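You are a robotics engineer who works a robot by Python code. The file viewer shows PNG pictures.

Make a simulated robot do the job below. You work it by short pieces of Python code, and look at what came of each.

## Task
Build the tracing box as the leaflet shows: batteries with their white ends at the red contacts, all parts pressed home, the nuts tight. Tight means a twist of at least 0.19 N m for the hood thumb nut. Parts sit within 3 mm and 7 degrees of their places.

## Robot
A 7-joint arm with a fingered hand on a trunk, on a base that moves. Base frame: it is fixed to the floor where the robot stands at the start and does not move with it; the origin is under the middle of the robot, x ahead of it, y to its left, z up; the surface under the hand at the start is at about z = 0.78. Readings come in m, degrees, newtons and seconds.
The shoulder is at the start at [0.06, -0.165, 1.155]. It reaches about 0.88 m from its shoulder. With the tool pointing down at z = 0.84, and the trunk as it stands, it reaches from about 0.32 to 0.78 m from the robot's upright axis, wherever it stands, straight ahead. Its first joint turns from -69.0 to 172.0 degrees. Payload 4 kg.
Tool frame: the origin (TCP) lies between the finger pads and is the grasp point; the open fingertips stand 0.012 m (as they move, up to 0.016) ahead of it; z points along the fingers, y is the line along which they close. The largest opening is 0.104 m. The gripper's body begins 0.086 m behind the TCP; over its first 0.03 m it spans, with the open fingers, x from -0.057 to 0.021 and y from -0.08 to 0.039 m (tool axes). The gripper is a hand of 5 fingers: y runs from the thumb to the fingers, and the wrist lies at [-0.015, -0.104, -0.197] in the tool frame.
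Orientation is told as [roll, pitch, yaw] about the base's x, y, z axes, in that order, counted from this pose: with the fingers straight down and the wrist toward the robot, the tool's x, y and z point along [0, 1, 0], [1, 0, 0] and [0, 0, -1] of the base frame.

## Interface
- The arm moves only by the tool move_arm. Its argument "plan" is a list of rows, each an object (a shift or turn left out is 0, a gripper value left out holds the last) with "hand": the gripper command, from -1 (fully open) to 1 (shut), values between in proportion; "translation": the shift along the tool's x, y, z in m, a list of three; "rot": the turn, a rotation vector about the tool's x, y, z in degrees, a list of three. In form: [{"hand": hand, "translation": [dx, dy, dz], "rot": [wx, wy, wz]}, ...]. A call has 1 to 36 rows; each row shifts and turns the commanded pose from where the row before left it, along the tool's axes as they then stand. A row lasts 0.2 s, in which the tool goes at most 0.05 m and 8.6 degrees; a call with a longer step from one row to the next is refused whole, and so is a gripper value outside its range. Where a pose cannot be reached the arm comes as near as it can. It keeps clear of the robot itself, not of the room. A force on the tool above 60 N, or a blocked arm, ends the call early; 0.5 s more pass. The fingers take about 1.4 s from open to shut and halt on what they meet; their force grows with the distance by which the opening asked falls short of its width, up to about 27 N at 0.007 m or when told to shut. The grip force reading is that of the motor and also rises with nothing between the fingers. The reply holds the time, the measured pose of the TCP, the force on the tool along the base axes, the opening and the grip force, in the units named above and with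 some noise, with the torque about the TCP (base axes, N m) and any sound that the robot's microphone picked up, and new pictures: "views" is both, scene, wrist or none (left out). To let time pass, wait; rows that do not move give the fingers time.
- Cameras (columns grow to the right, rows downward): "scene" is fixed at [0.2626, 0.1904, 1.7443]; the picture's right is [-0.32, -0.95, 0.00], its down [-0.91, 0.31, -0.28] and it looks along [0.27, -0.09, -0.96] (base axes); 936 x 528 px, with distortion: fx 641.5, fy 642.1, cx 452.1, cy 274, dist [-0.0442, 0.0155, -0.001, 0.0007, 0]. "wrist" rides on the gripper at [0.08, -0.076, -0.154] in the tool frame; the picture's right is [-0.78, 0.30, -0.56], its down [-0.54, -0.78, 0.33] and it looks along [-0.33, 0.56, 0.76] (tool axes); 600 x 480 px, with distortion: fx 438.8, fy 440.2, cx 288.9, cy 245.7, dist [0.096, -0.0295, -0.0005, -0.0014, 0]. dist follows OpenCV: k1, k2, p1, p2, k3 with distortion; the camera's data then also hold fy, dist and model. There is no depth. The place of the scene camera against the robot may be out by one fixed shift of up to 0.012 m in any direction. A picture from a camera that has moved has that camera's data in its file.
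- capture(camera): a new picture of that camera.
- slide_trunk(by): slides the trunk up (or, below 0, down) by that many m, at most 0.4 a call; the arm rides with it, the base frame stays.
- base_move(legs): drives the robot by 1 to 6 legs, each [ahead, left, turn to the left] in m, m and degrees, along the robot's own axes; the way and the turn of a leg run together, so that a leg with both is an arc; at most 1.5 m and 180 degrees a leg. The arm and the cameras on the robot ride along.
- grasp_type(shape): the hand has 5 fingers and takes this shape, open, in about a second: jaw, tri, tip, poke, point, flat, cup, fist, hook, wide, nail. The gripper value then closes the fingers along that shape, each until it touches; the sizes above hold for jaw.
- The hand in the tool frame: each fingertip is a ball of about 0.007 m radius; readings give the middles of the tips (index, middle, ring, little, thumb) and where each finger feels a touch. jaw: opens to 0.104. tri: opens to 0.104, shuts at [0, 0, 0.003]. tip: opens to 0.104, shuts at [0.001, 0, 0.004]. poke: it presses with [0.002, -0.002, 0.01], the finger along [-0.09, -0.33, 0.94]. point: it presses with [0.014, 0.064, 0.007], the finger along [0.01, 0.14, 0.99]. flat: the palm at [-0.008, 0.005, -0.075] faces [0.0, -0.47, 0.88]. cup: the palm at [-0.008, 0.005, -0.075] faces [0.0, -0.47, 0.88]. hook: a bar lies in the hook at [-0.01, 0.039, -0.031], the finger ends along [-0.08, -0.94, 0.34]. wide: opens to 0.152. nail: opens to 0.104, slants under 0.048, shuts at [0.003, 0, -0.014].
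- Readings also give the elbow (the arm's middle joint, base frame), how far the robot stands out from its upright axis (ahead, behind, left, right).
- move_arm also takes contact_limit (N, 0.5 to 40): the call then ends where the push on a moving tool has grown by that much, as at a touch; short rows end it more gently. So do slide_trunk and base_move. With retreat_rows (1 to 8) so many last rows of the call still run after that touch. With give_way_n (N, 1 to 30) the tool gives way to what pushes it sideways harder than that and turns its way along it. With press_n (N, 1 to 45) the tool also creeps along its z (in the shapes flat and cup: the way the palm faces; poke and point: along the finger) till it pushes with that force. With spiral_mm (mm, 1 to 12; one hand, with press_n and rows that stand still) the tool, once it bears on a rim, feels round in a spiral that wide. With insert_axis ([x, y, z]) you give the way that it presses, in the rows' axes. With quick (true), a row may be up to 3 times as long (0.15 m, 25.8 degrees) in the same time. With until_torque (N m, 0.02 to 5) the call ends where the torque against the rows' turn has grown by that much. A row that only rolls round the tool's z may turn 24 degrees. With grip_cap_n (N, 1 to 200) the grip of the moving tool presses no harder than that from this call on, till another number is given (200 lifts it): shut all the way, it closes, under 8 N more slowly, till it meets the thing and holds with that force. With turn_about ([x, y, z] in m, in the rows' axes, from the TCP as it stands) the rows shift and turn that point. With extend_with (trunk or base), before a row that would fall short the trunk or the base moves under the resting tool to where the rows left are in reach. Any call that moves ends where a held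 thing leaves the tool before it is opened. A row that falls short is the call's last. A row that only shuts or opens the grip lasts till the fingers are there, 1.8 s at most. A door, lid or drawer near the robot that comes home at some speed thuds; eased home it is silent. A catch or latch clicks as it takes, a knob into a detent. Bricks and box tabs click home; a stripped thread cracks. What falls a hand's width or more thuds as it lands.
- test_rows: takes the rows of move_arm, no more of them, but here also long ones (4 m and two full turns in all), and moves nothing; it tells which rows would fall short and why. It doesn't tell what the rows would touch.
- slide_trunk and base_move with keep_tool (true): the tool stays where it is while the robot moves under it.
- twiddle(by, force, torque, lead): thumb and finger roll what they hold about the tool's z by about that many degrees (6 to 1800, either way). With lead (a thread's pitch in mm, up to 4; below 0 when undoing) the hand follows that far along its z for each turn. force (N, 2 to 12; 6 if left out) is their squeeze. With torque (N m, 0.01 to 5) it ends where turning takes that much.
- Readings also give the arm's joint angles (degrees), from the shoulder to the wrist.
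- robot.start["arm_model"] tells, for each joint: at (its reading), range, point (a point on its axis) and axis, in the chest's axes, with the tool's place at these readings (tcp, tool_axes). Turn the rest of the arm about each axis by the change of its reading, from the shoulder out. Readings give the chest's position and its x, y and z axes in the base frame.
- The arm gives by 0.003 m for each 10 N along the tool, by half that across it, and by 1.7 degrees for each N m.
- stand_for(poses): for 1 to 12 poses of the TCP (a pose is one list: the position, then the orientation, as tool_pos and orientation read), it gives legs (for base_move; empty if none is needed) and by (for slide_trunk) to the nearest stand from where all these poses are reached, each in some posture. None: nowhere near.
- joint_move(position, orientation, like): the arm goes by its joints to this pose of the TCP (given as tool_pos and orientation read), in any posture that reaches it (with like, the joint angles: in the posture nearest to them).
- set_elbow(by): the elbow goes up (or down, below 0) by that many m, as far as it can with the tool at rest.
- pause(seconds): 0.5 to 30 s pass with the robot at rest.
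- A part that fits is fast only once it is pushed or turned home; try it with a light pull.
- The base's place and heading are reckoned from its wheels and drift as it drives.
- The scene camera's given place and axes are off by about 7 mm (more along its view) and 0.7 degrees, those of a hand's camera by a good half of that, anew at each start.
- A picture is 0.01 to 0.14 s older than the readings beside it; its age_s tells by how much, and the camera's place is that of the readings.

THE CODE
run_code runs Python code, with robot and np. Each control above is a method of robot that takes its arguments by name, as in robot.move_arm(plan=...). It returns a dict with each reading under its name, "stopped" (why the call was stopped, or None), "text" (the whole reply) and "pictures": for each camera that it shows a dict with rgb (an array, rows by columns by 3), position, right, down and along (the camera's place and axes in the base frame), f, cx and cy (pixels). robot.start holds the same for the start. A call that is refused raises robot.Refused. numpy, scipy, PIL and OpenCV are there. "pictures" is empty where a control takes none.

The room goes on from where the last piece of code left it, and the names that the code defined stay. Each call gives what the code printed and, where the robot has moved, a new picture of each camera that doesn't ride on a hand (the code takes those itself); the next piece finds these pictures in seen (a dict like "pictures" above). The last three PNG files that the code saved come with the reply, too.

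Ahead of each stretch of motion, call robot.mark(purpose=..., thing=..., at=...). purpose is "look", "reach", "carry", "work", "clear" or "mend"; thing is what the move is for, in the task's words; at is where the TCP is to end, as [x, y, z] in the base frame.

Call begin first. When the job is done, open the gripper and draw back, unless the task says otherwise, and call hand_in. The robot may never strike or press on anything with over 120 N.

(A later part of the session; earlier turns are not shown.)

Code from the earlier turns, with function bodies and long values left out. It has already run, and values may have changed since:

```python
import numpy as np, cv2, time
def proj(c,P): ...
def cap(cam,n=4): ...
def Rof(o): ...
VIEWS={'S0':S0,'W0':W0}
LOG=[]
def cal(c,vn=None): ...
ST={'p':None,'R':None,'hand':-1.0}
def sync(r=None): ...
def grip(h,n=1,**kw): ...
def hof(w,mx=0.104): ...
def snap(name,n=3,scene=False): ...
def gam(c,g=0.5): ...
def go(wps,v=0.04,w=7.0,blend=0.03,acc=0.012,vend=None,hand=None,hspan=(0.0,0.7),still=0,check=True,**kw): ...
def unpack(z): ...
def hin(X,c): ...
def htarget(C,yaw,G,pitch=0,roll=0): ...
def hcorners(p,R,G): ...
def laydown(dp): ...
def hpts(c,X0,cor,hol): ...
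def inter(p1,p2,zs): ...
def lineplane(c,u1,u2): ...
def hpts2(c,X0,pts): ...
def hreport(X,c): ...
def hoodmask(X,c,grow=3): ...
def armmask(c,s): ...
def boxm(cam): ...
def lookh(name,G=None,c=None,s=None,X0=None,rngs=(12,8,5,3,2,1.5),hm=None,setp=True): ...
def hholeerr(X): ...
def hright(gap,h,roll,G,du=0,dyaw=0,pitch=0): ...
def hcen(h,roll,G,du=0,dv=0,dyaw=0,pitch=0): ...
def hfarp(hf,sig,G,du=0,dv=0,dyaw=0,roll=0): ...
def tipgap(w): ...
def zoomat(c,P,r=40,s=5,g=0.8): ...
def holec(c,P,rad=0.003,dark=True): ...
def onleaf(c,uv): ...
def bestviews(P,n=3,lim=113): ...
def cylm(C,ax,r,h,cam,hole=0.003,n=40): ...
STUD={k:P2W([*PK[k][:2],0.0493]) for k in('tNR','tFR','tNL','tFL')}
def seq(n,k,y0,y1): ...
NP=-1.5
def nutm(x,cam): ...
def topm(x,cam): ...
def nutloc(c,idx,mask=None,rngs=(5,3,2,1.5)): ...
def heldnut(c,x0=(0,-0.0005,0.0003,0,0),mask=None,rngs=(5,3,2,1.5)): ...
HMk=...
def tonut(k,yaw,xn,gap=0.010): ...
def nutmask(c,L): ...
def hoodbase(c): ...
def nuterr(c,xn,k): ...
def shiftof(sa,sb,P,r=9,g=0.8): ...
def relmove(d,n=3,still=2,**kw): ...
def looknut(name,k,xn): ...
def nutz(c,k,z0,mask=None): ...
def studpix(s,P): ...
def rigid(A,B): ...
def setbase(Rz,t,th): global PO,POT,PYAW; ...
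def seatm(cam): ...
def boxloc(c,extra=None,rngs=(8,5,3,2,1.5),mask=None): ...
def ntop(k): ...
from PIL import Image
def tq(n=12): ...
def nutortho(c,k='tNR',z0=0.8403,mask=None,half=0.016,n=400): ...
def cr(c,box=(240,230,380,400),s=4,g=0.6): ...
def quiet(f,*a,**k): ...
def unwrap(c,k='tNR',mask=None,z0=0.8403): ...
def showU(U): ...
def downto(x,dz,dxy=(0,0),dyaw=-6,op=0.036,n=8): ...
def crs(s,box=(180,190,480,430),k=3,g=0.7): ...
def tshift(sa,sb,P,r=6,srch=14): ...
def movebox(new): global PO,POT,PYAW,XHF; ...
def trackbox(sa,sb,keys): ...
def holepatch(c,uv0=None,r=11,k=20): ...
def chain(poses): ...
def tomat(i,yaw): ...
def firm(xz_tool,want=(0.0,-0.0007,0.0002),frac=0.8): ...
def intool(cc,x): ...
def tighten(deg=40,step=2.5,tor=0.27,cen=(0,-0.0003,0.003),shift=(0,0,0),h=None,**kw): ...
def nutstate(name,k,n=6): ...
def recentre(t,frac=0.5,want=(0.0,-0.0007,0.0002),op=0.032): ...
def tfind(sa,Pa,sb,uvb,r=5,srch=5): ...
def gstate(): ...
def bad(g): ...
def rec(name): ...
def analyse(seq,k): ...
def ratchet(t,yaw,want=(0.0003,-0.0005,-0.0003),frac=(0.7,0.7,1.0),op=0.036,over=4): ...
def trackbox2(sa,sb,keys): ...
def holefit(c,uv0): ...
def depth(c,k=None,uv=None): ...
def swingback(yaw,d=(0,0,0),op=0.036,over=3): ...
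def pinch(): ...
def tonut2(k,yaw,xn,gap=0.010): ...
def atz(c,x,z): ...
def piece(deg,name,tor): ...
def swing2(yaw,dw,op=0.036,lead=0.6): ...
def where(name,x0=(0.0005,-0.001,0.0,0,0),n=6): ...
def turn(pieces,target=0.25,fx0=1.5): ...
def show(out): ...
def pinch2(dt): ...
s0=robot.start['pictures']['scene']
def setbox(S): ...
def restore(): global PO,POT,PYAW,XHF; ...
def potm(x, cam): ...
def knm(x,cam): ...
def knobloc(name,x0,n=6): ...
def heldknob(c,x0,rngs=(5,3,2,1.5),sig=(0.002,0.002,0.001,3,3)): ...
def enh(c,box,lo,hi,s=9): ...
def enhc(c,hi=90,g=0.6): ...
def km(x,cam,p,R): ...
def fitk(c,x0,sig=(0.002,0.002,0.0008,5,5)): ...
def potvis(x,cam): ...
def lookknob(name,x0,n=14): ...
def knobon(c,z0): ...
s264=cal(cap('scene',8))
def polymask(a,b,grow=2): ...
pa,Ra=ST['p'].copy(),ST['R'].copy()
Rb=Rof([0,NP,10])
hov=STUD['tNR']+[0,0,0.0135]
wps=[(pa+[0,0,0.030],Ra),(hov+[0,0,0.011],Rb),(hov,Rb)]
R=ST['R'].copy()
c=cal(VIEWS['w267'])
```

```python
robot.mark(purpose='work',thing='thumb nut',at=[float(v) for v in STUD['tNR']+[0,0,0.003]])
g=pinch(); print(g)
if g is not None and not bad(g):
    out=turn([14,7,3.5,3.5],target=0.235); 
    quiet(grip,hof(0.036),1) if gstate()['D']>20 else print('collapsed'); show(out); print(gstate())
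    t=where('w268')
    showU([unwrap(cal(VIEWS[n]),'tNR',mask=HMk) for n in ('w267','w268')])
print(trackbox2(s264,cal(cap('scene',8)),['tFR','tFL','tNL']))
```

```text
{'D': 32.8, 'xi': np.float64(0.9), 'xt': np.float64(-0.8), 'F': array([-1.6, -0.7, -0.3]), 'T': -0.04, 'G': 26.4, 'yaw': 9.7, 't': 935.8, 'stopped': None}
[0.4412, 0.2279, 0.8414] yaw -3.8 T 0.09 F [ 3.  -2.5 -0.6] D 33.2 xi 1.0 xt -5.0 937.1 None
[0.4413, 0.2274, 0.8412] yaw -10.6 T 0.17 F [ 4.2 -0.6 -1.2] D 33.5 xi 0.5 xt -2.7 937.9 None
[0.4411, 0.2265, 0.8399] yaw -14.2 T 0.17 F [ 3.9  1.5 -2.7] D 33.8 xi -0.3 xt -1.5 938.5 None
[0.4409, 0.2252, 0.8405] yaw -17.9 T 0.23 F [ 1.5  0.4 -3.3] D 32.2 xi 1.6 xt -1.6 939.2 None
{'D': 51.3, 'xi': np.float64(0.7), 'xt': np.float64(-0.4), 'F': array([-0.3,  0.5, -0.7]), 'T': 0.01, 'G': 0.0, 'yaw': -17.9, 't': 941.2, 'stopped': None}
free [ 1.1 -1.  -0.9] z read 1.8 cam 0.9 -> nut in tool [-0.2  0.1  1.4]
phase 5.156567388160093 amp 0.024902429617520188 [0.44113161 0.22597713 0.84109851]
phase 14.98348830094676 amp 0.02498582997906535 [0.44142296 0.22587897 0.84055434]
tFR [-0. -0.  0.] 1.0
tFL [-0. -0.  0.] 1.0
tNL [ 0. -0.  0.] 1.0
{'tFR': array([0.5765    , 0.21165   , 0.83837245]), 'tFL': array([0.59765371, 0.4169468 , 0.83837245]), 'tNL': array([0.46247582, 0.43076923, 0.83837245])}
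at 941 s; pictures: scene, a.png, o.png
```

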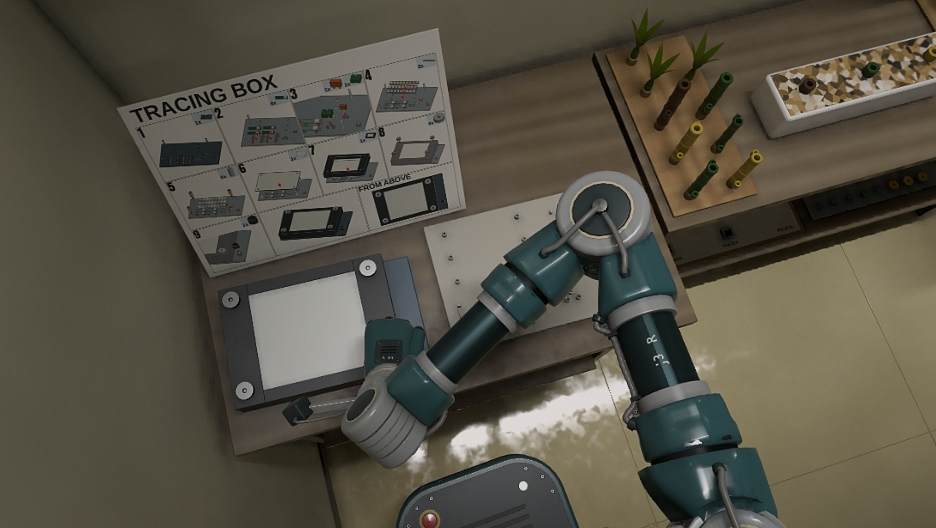

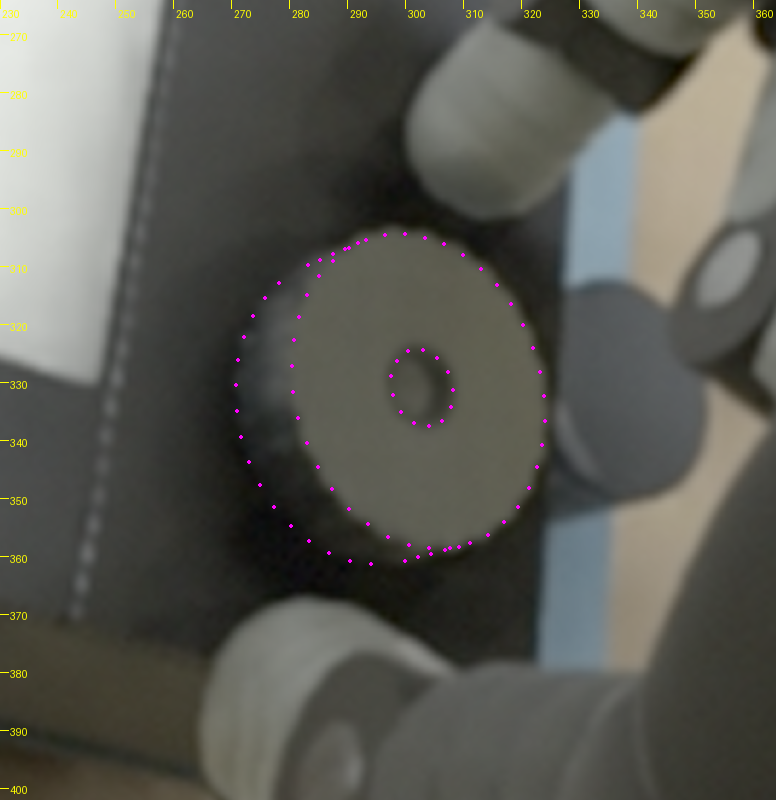

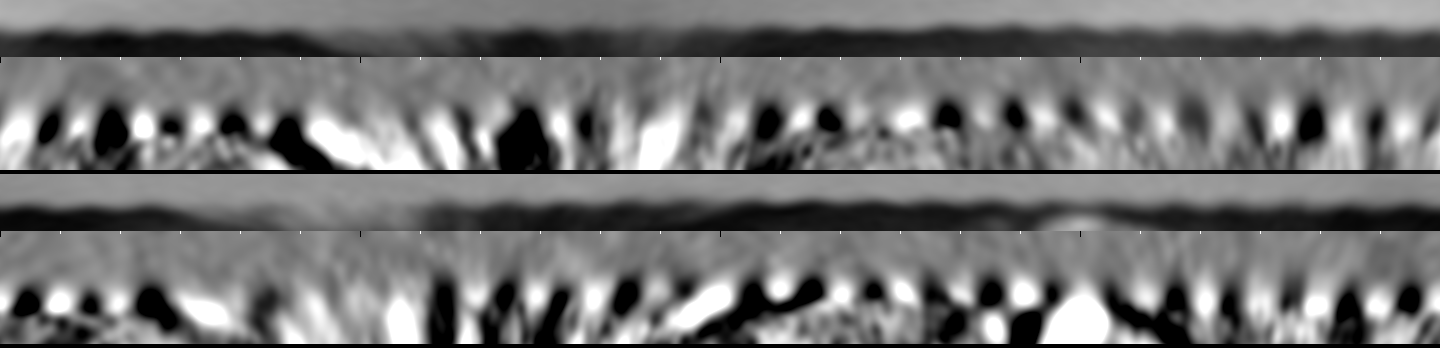

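```python
sync(); R=Rof([0,NP,-4])
r=swing2(10,R@np.array([-0.0003,0,0])+[0,0,0.0008])
t=where('w269')
```

```text
time_s: 942.6 | tool_pos: [0.4413, 0.2235, 0.8414] | orientation: [-0.1, -1.6, 10.0] | wrist_force: [0.0, 0.4, 0.2] | torque: [-0.01, 0.0, 0.02] | opening: 0.0361 | gripper_force: 0.0 | fingertips: [[0.0007, 0.0254, 0.0036], [-0.0079, -0.0032, -0.0477], [-0.025, -0.0064, -0.056], [-0.0374, -0.0079, -0.0622], [-0.0004, -0.0259, 0.0029]] | joint angles: [88.5, 18.2, -113.9, 129.1, -144.5, 84.6, -68.4] | elbow: [0.4358, -0.0968, 1.1386] | joints allow a turn about the tool's z of: [280.0, -80.0]
   err mm [ 0.3 -1.4 -1.4] deg [-0.08 -0.12 -0.  ]
free [ 2.8  0.1 -0.8] z read 1.2 cam 1.6 -> nut in tool [1.5 1.2 1.4]
at 943 s; pictures: scene, a.png
```

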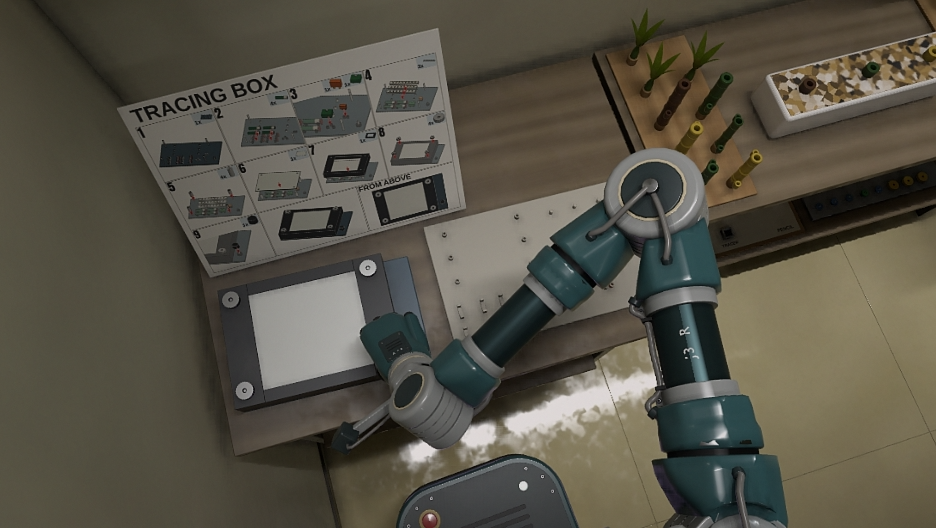

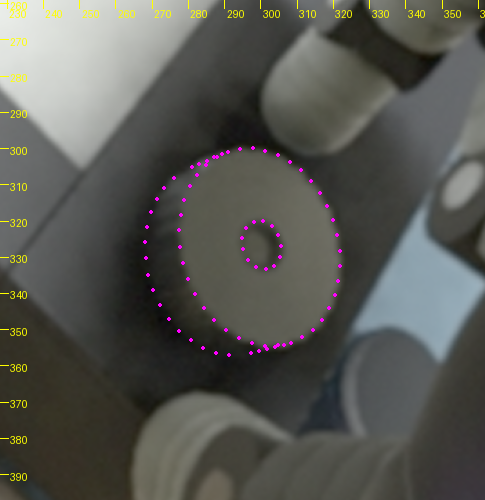

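```python
g=pinch2((0.0012,0.0007,0)); print(g)
if g is not None and not bad(g):
    out=turn([14,7,7,3.5],target=0.255); 
    quiet(grip,hof(0.036),1) if gstate()['D']>20 else print('collapsed'); show(out); print(gstate())
    t=where('w270')
    showU([unwrap(cal(VIEWS[n]),'tNR',mask=HMk) for n in ('w269','w270')])
print(trackbox2(s264,cal(cap('scene',8)),['tFR','tFL','tNL']))
```

```text
light grip: nut in tool [ 0.1 -0.9  1.4] {'D': 34.5, 'xi': np.float64(-0.3), 'xt': np.float64(-0.3), 'F': array([0.3, 1.2, 0.1]), 'T': -0.03, 'G': 6.4, 'yaw': 9.7, 't': 944.6, 'stopped': None}
{'D': 31.9, 'xi': np.float64(0.1), 'xt': np.float64(-0.4), 'F': array([-0.9,  1.4, -0.7]), 'T': 0.01, 'G': 26.7, 'yaw': 9.8, 't': 945.6, 'stopped': None}
grip wanders
[0.4429, 0.2265, 0.84] yaw -4.1 T 0.12 F [ 3.4  1.2 -0.9] D 32.3 xi 1.2 xt -3.6 946.7 None
[0.4429, 0.2223, 0.841] yaw -11.0 T 0.18 F [-3.6  2.  -2.4] D 31.8 xi 1.2 xt -2.9 947.6 None
[0.4422, 0.2228, 0.8401] yaw -17.8 T 0.22 F [-5.2  2.8 -4. ] D 31.5 xi 1.2 xt -5.0 948.3 None
{'D': 51.2, 'xi': np.float64(-0.6), 'xt': np.float64(0.0), 'F': array([-0.4,  0.3, -0.3]), 'T': 0.0, 'G': 0.2, 'yaw': -17.8, 't': 950.3, 'stopped': None}
free [ 0.8 -1.6 -1.6] z read -0.3 cam 0.1 -> nut in tool [-0.  -0.9 -0.1]
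phase 14.8852721274345 amp 0.024057524903714576 [0.44136839 0.22619203 0.84088125]
phase 11.202307479728963 amp 0.022054499107123645 [0.44142468 0.22587385 0.84064487]
tFR [-0. -0.  0.] 1.0
tFL [-0. -0.  0.] 1.0
tNL [ 0. -0.  0.] 1.0
{'tFR': array([0.5765    , 0.21165   , 0.83837245]), 'tFL': array([0.59765371, 0.4169468 , 0.83837245]), 'tNL': array([0.46247582, 0.43076923, 0.83837245])}
at 950 s; pictures: scene, a.png, o.png
```

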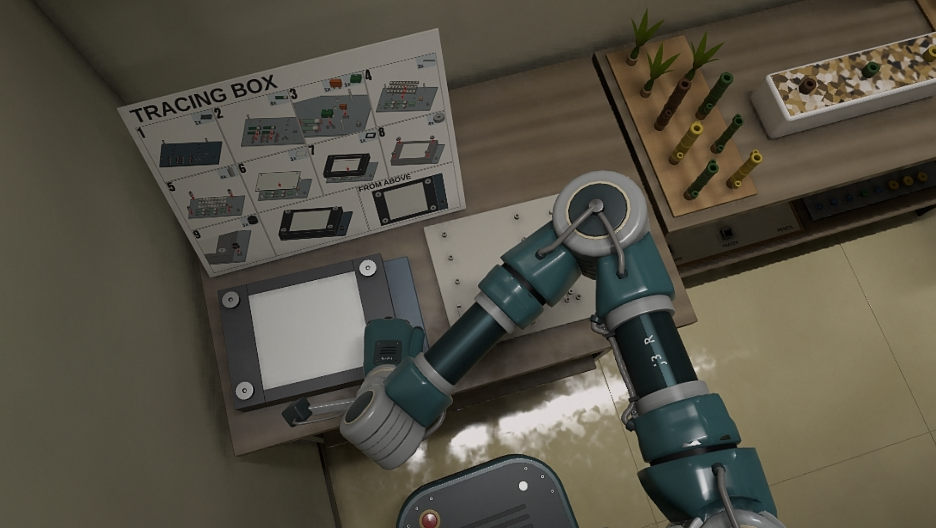

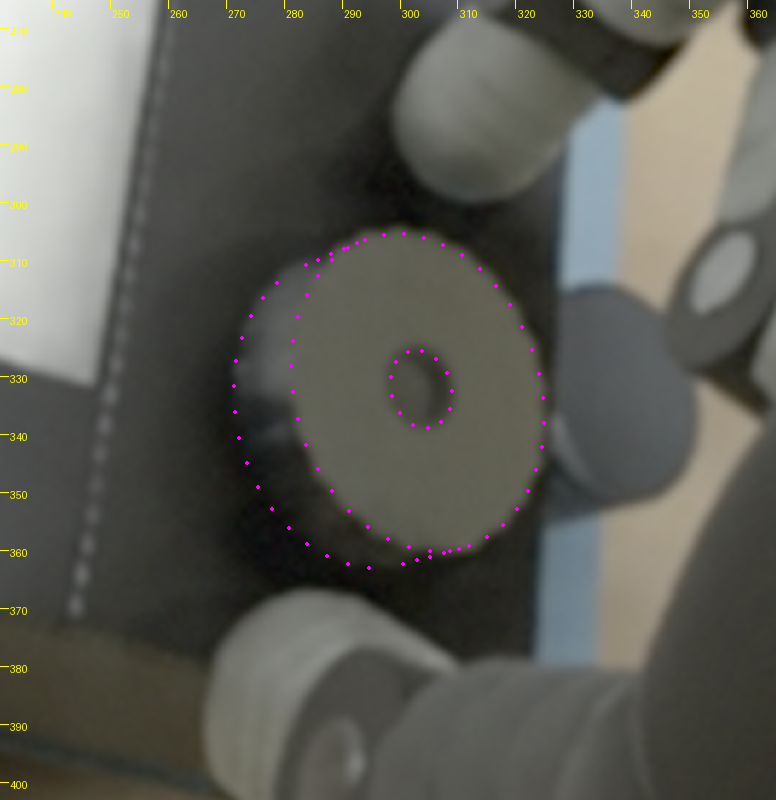

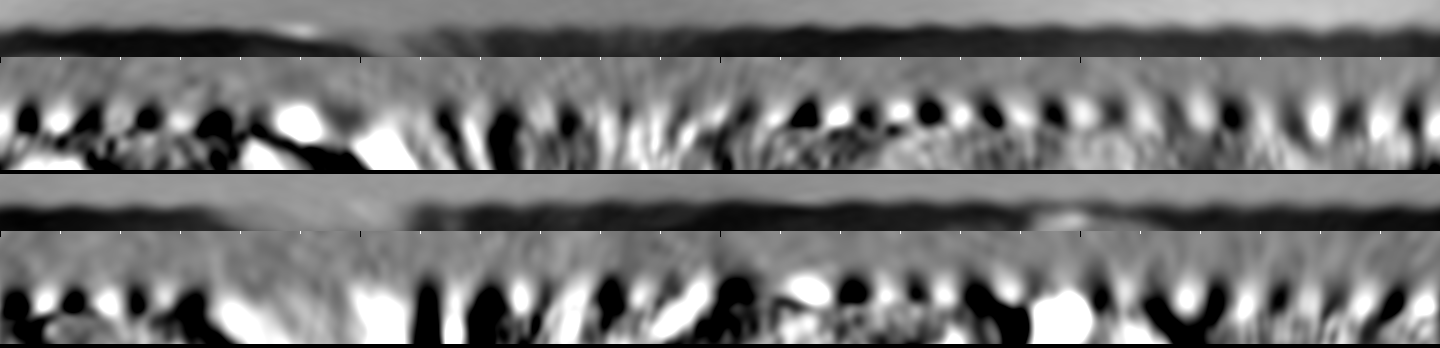

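```python
end=np.array([0.46,0.07,0.95])
robot.mark(purpose='clear',thing='tracing box',at=[float(v) for v in end])
sync(); pa,Ra=ST['p'].copy(),ST['R'].copy()
print(chain([(pa+[0,0,0.04],Ra),(end,Ra)])[:100])
r=go([(pa+[0,0,0.045],Ra),(end,Ra)],v=0.04,blend=0.02,hand=-1,hspan=(0.35,0.95),still=2)
print([l for l in r['text'].split('\n') if 'heard' in l])
sf=cal(cap('scene',12))
Image.fromarray(np.hstack([cr(cal(s0),(100,0,936,528),1),cr(sf,(100,0,936,528),1)])).save('o.png')
Image.fromarray(cr(sf,(200,235,450,425),5)).save('a.png')
```

```text
every row is in reach
time_s: 952.8 | tool_pos: [0.4538, 0.0727, 0.9513] | orientation: [-0.1, -1.7, -18.1] | wrist_force: [-0.5, 0.1, 0.1] | mean force: [0.05, 0.02, -0.26] | torque: [0.02, 0.04, 0.03] | opening: 0.0951 | gripper_force: 0.1 | fingertips: [[0.0012, 0.0577, 0.003], [-0.0086, -0.0035, -0.0476], [-0.0249, -0.0074, -0.056], [-0.0357, -0.0077, -0.062], [0.0005, -0.0592, 0.0009]] | joint angles: [107.7, 40.8, -110.3, 141.7, -122.3, 93.5, -60.0] | elbow: [0.3686, -0.2153, 1.2339] | joints allow a turn about the tool's z of: [270.0, -80.0]
   err mm [-6.2  2.7  1.3] deg [ 0.38 -0.12 -0.29]
[]
at 956 s; pictures: scene, o.png, a.png
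```

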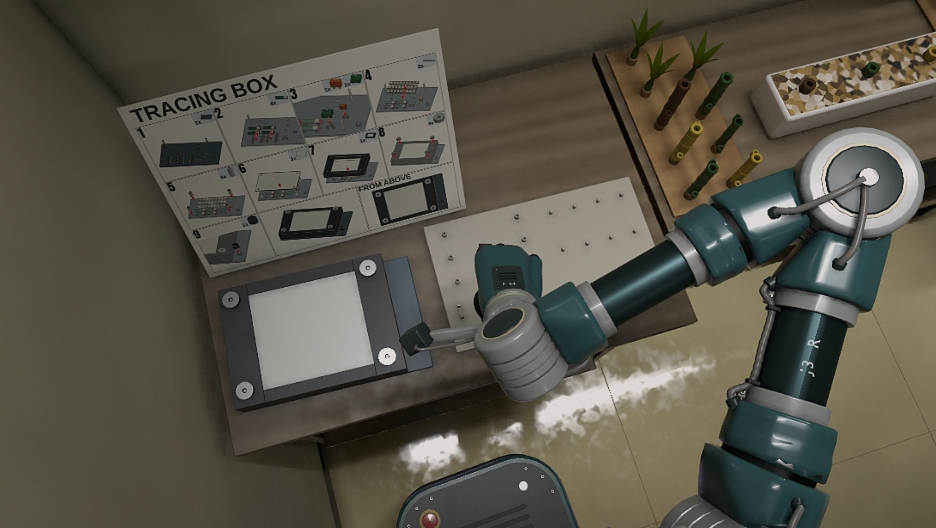

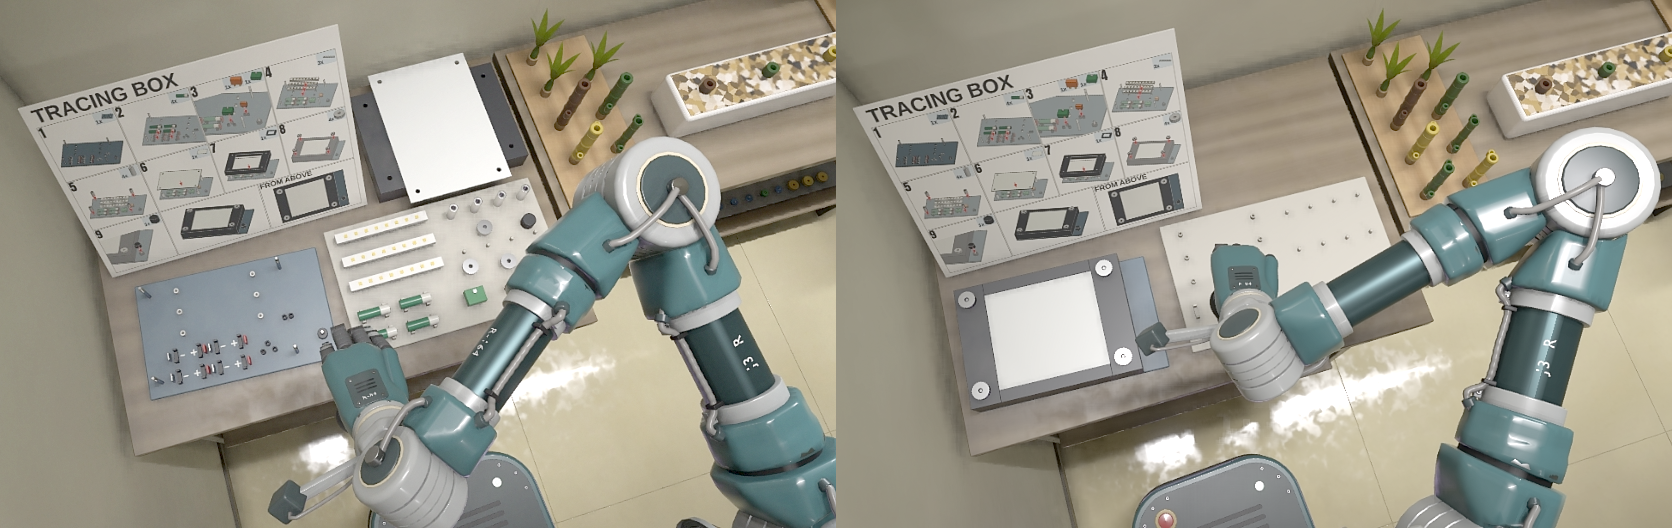

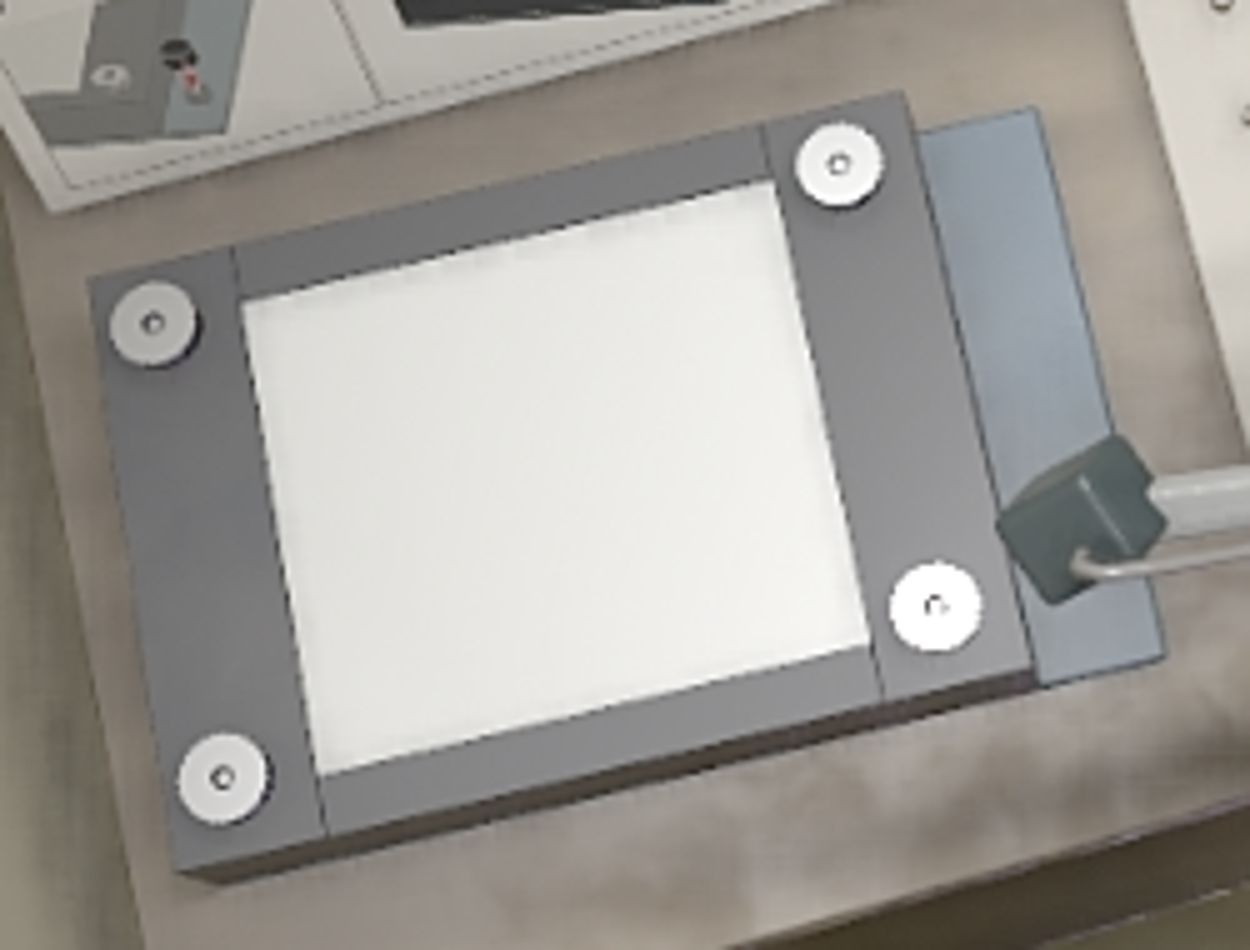

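```python
c=cal(cap('wrist',10)); print(proj(c,np.array([[0.455,0.181,0.81]])))
Image.fromarray(np.clip(gam(c,0.7)['rgb'],0,255).astype(np.uint8)).resize((900,720),Image.LANCZOS).save('w.png')
for r_ in LOG:
    for l in r_['text'].split('\n'):
        if l.startswith('heard'): print(r_['time_s'],r_['tool_pos'],l)
print('max force',max(np.linalg.norm(r_['wrist_force']) for r_ in LOG if 'wrist_force' in r_))
```

```text
[[ -4.76213777 353.19117324]]
27.5 [0.4982, 0.2997, 0.8143] heard: snap
81.3 [0.5059, 0.3652, 0.8133] heard: snap
99.0 [0.4738, 0.367, 0.8131] heard: snap
117.4 [0.4655, 0.3051, 0.8136] heard: snap
133.8 [0.4766, 0.249, 0.8032] heard: snap
150.1 [0.5078, 0.206, 0.8011] heard: snap
166.0 [0.5307, 0.3048, 0.7996] heard: snap
181.2 [0.5641, 0.3046, 0.8033] heard: snap
206.0 [0.5966, 0.2985, 0.8032] heard: snap
925.4 [0.4549, 0.1799, 0.8239] heard: snap
max force 22.211033294288676
at 960 s; pictures: w.png
```

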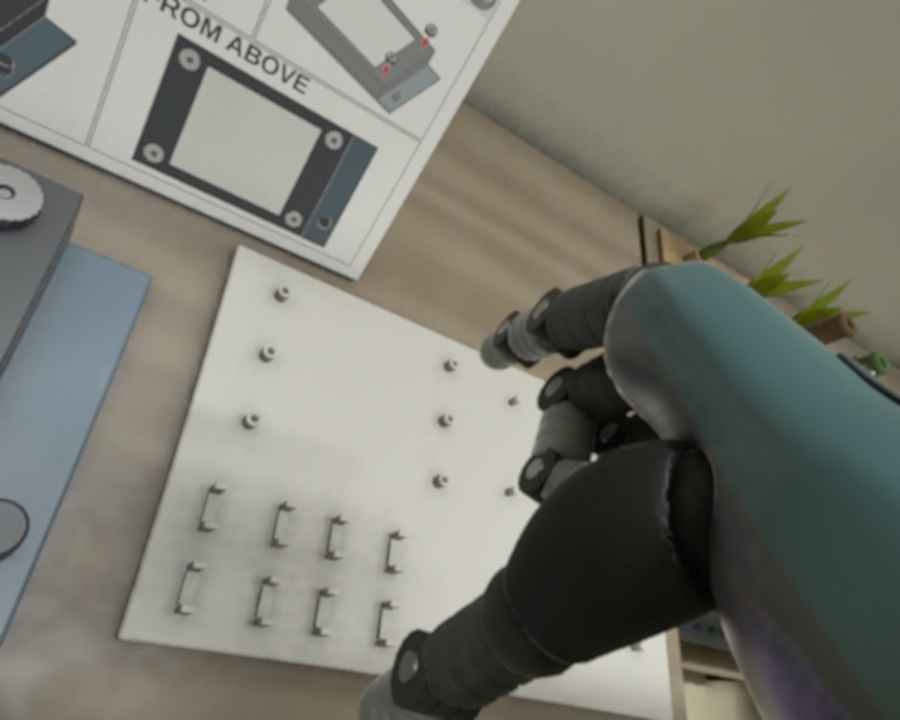

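Request:
hand_in()

```text
Handed in.
```

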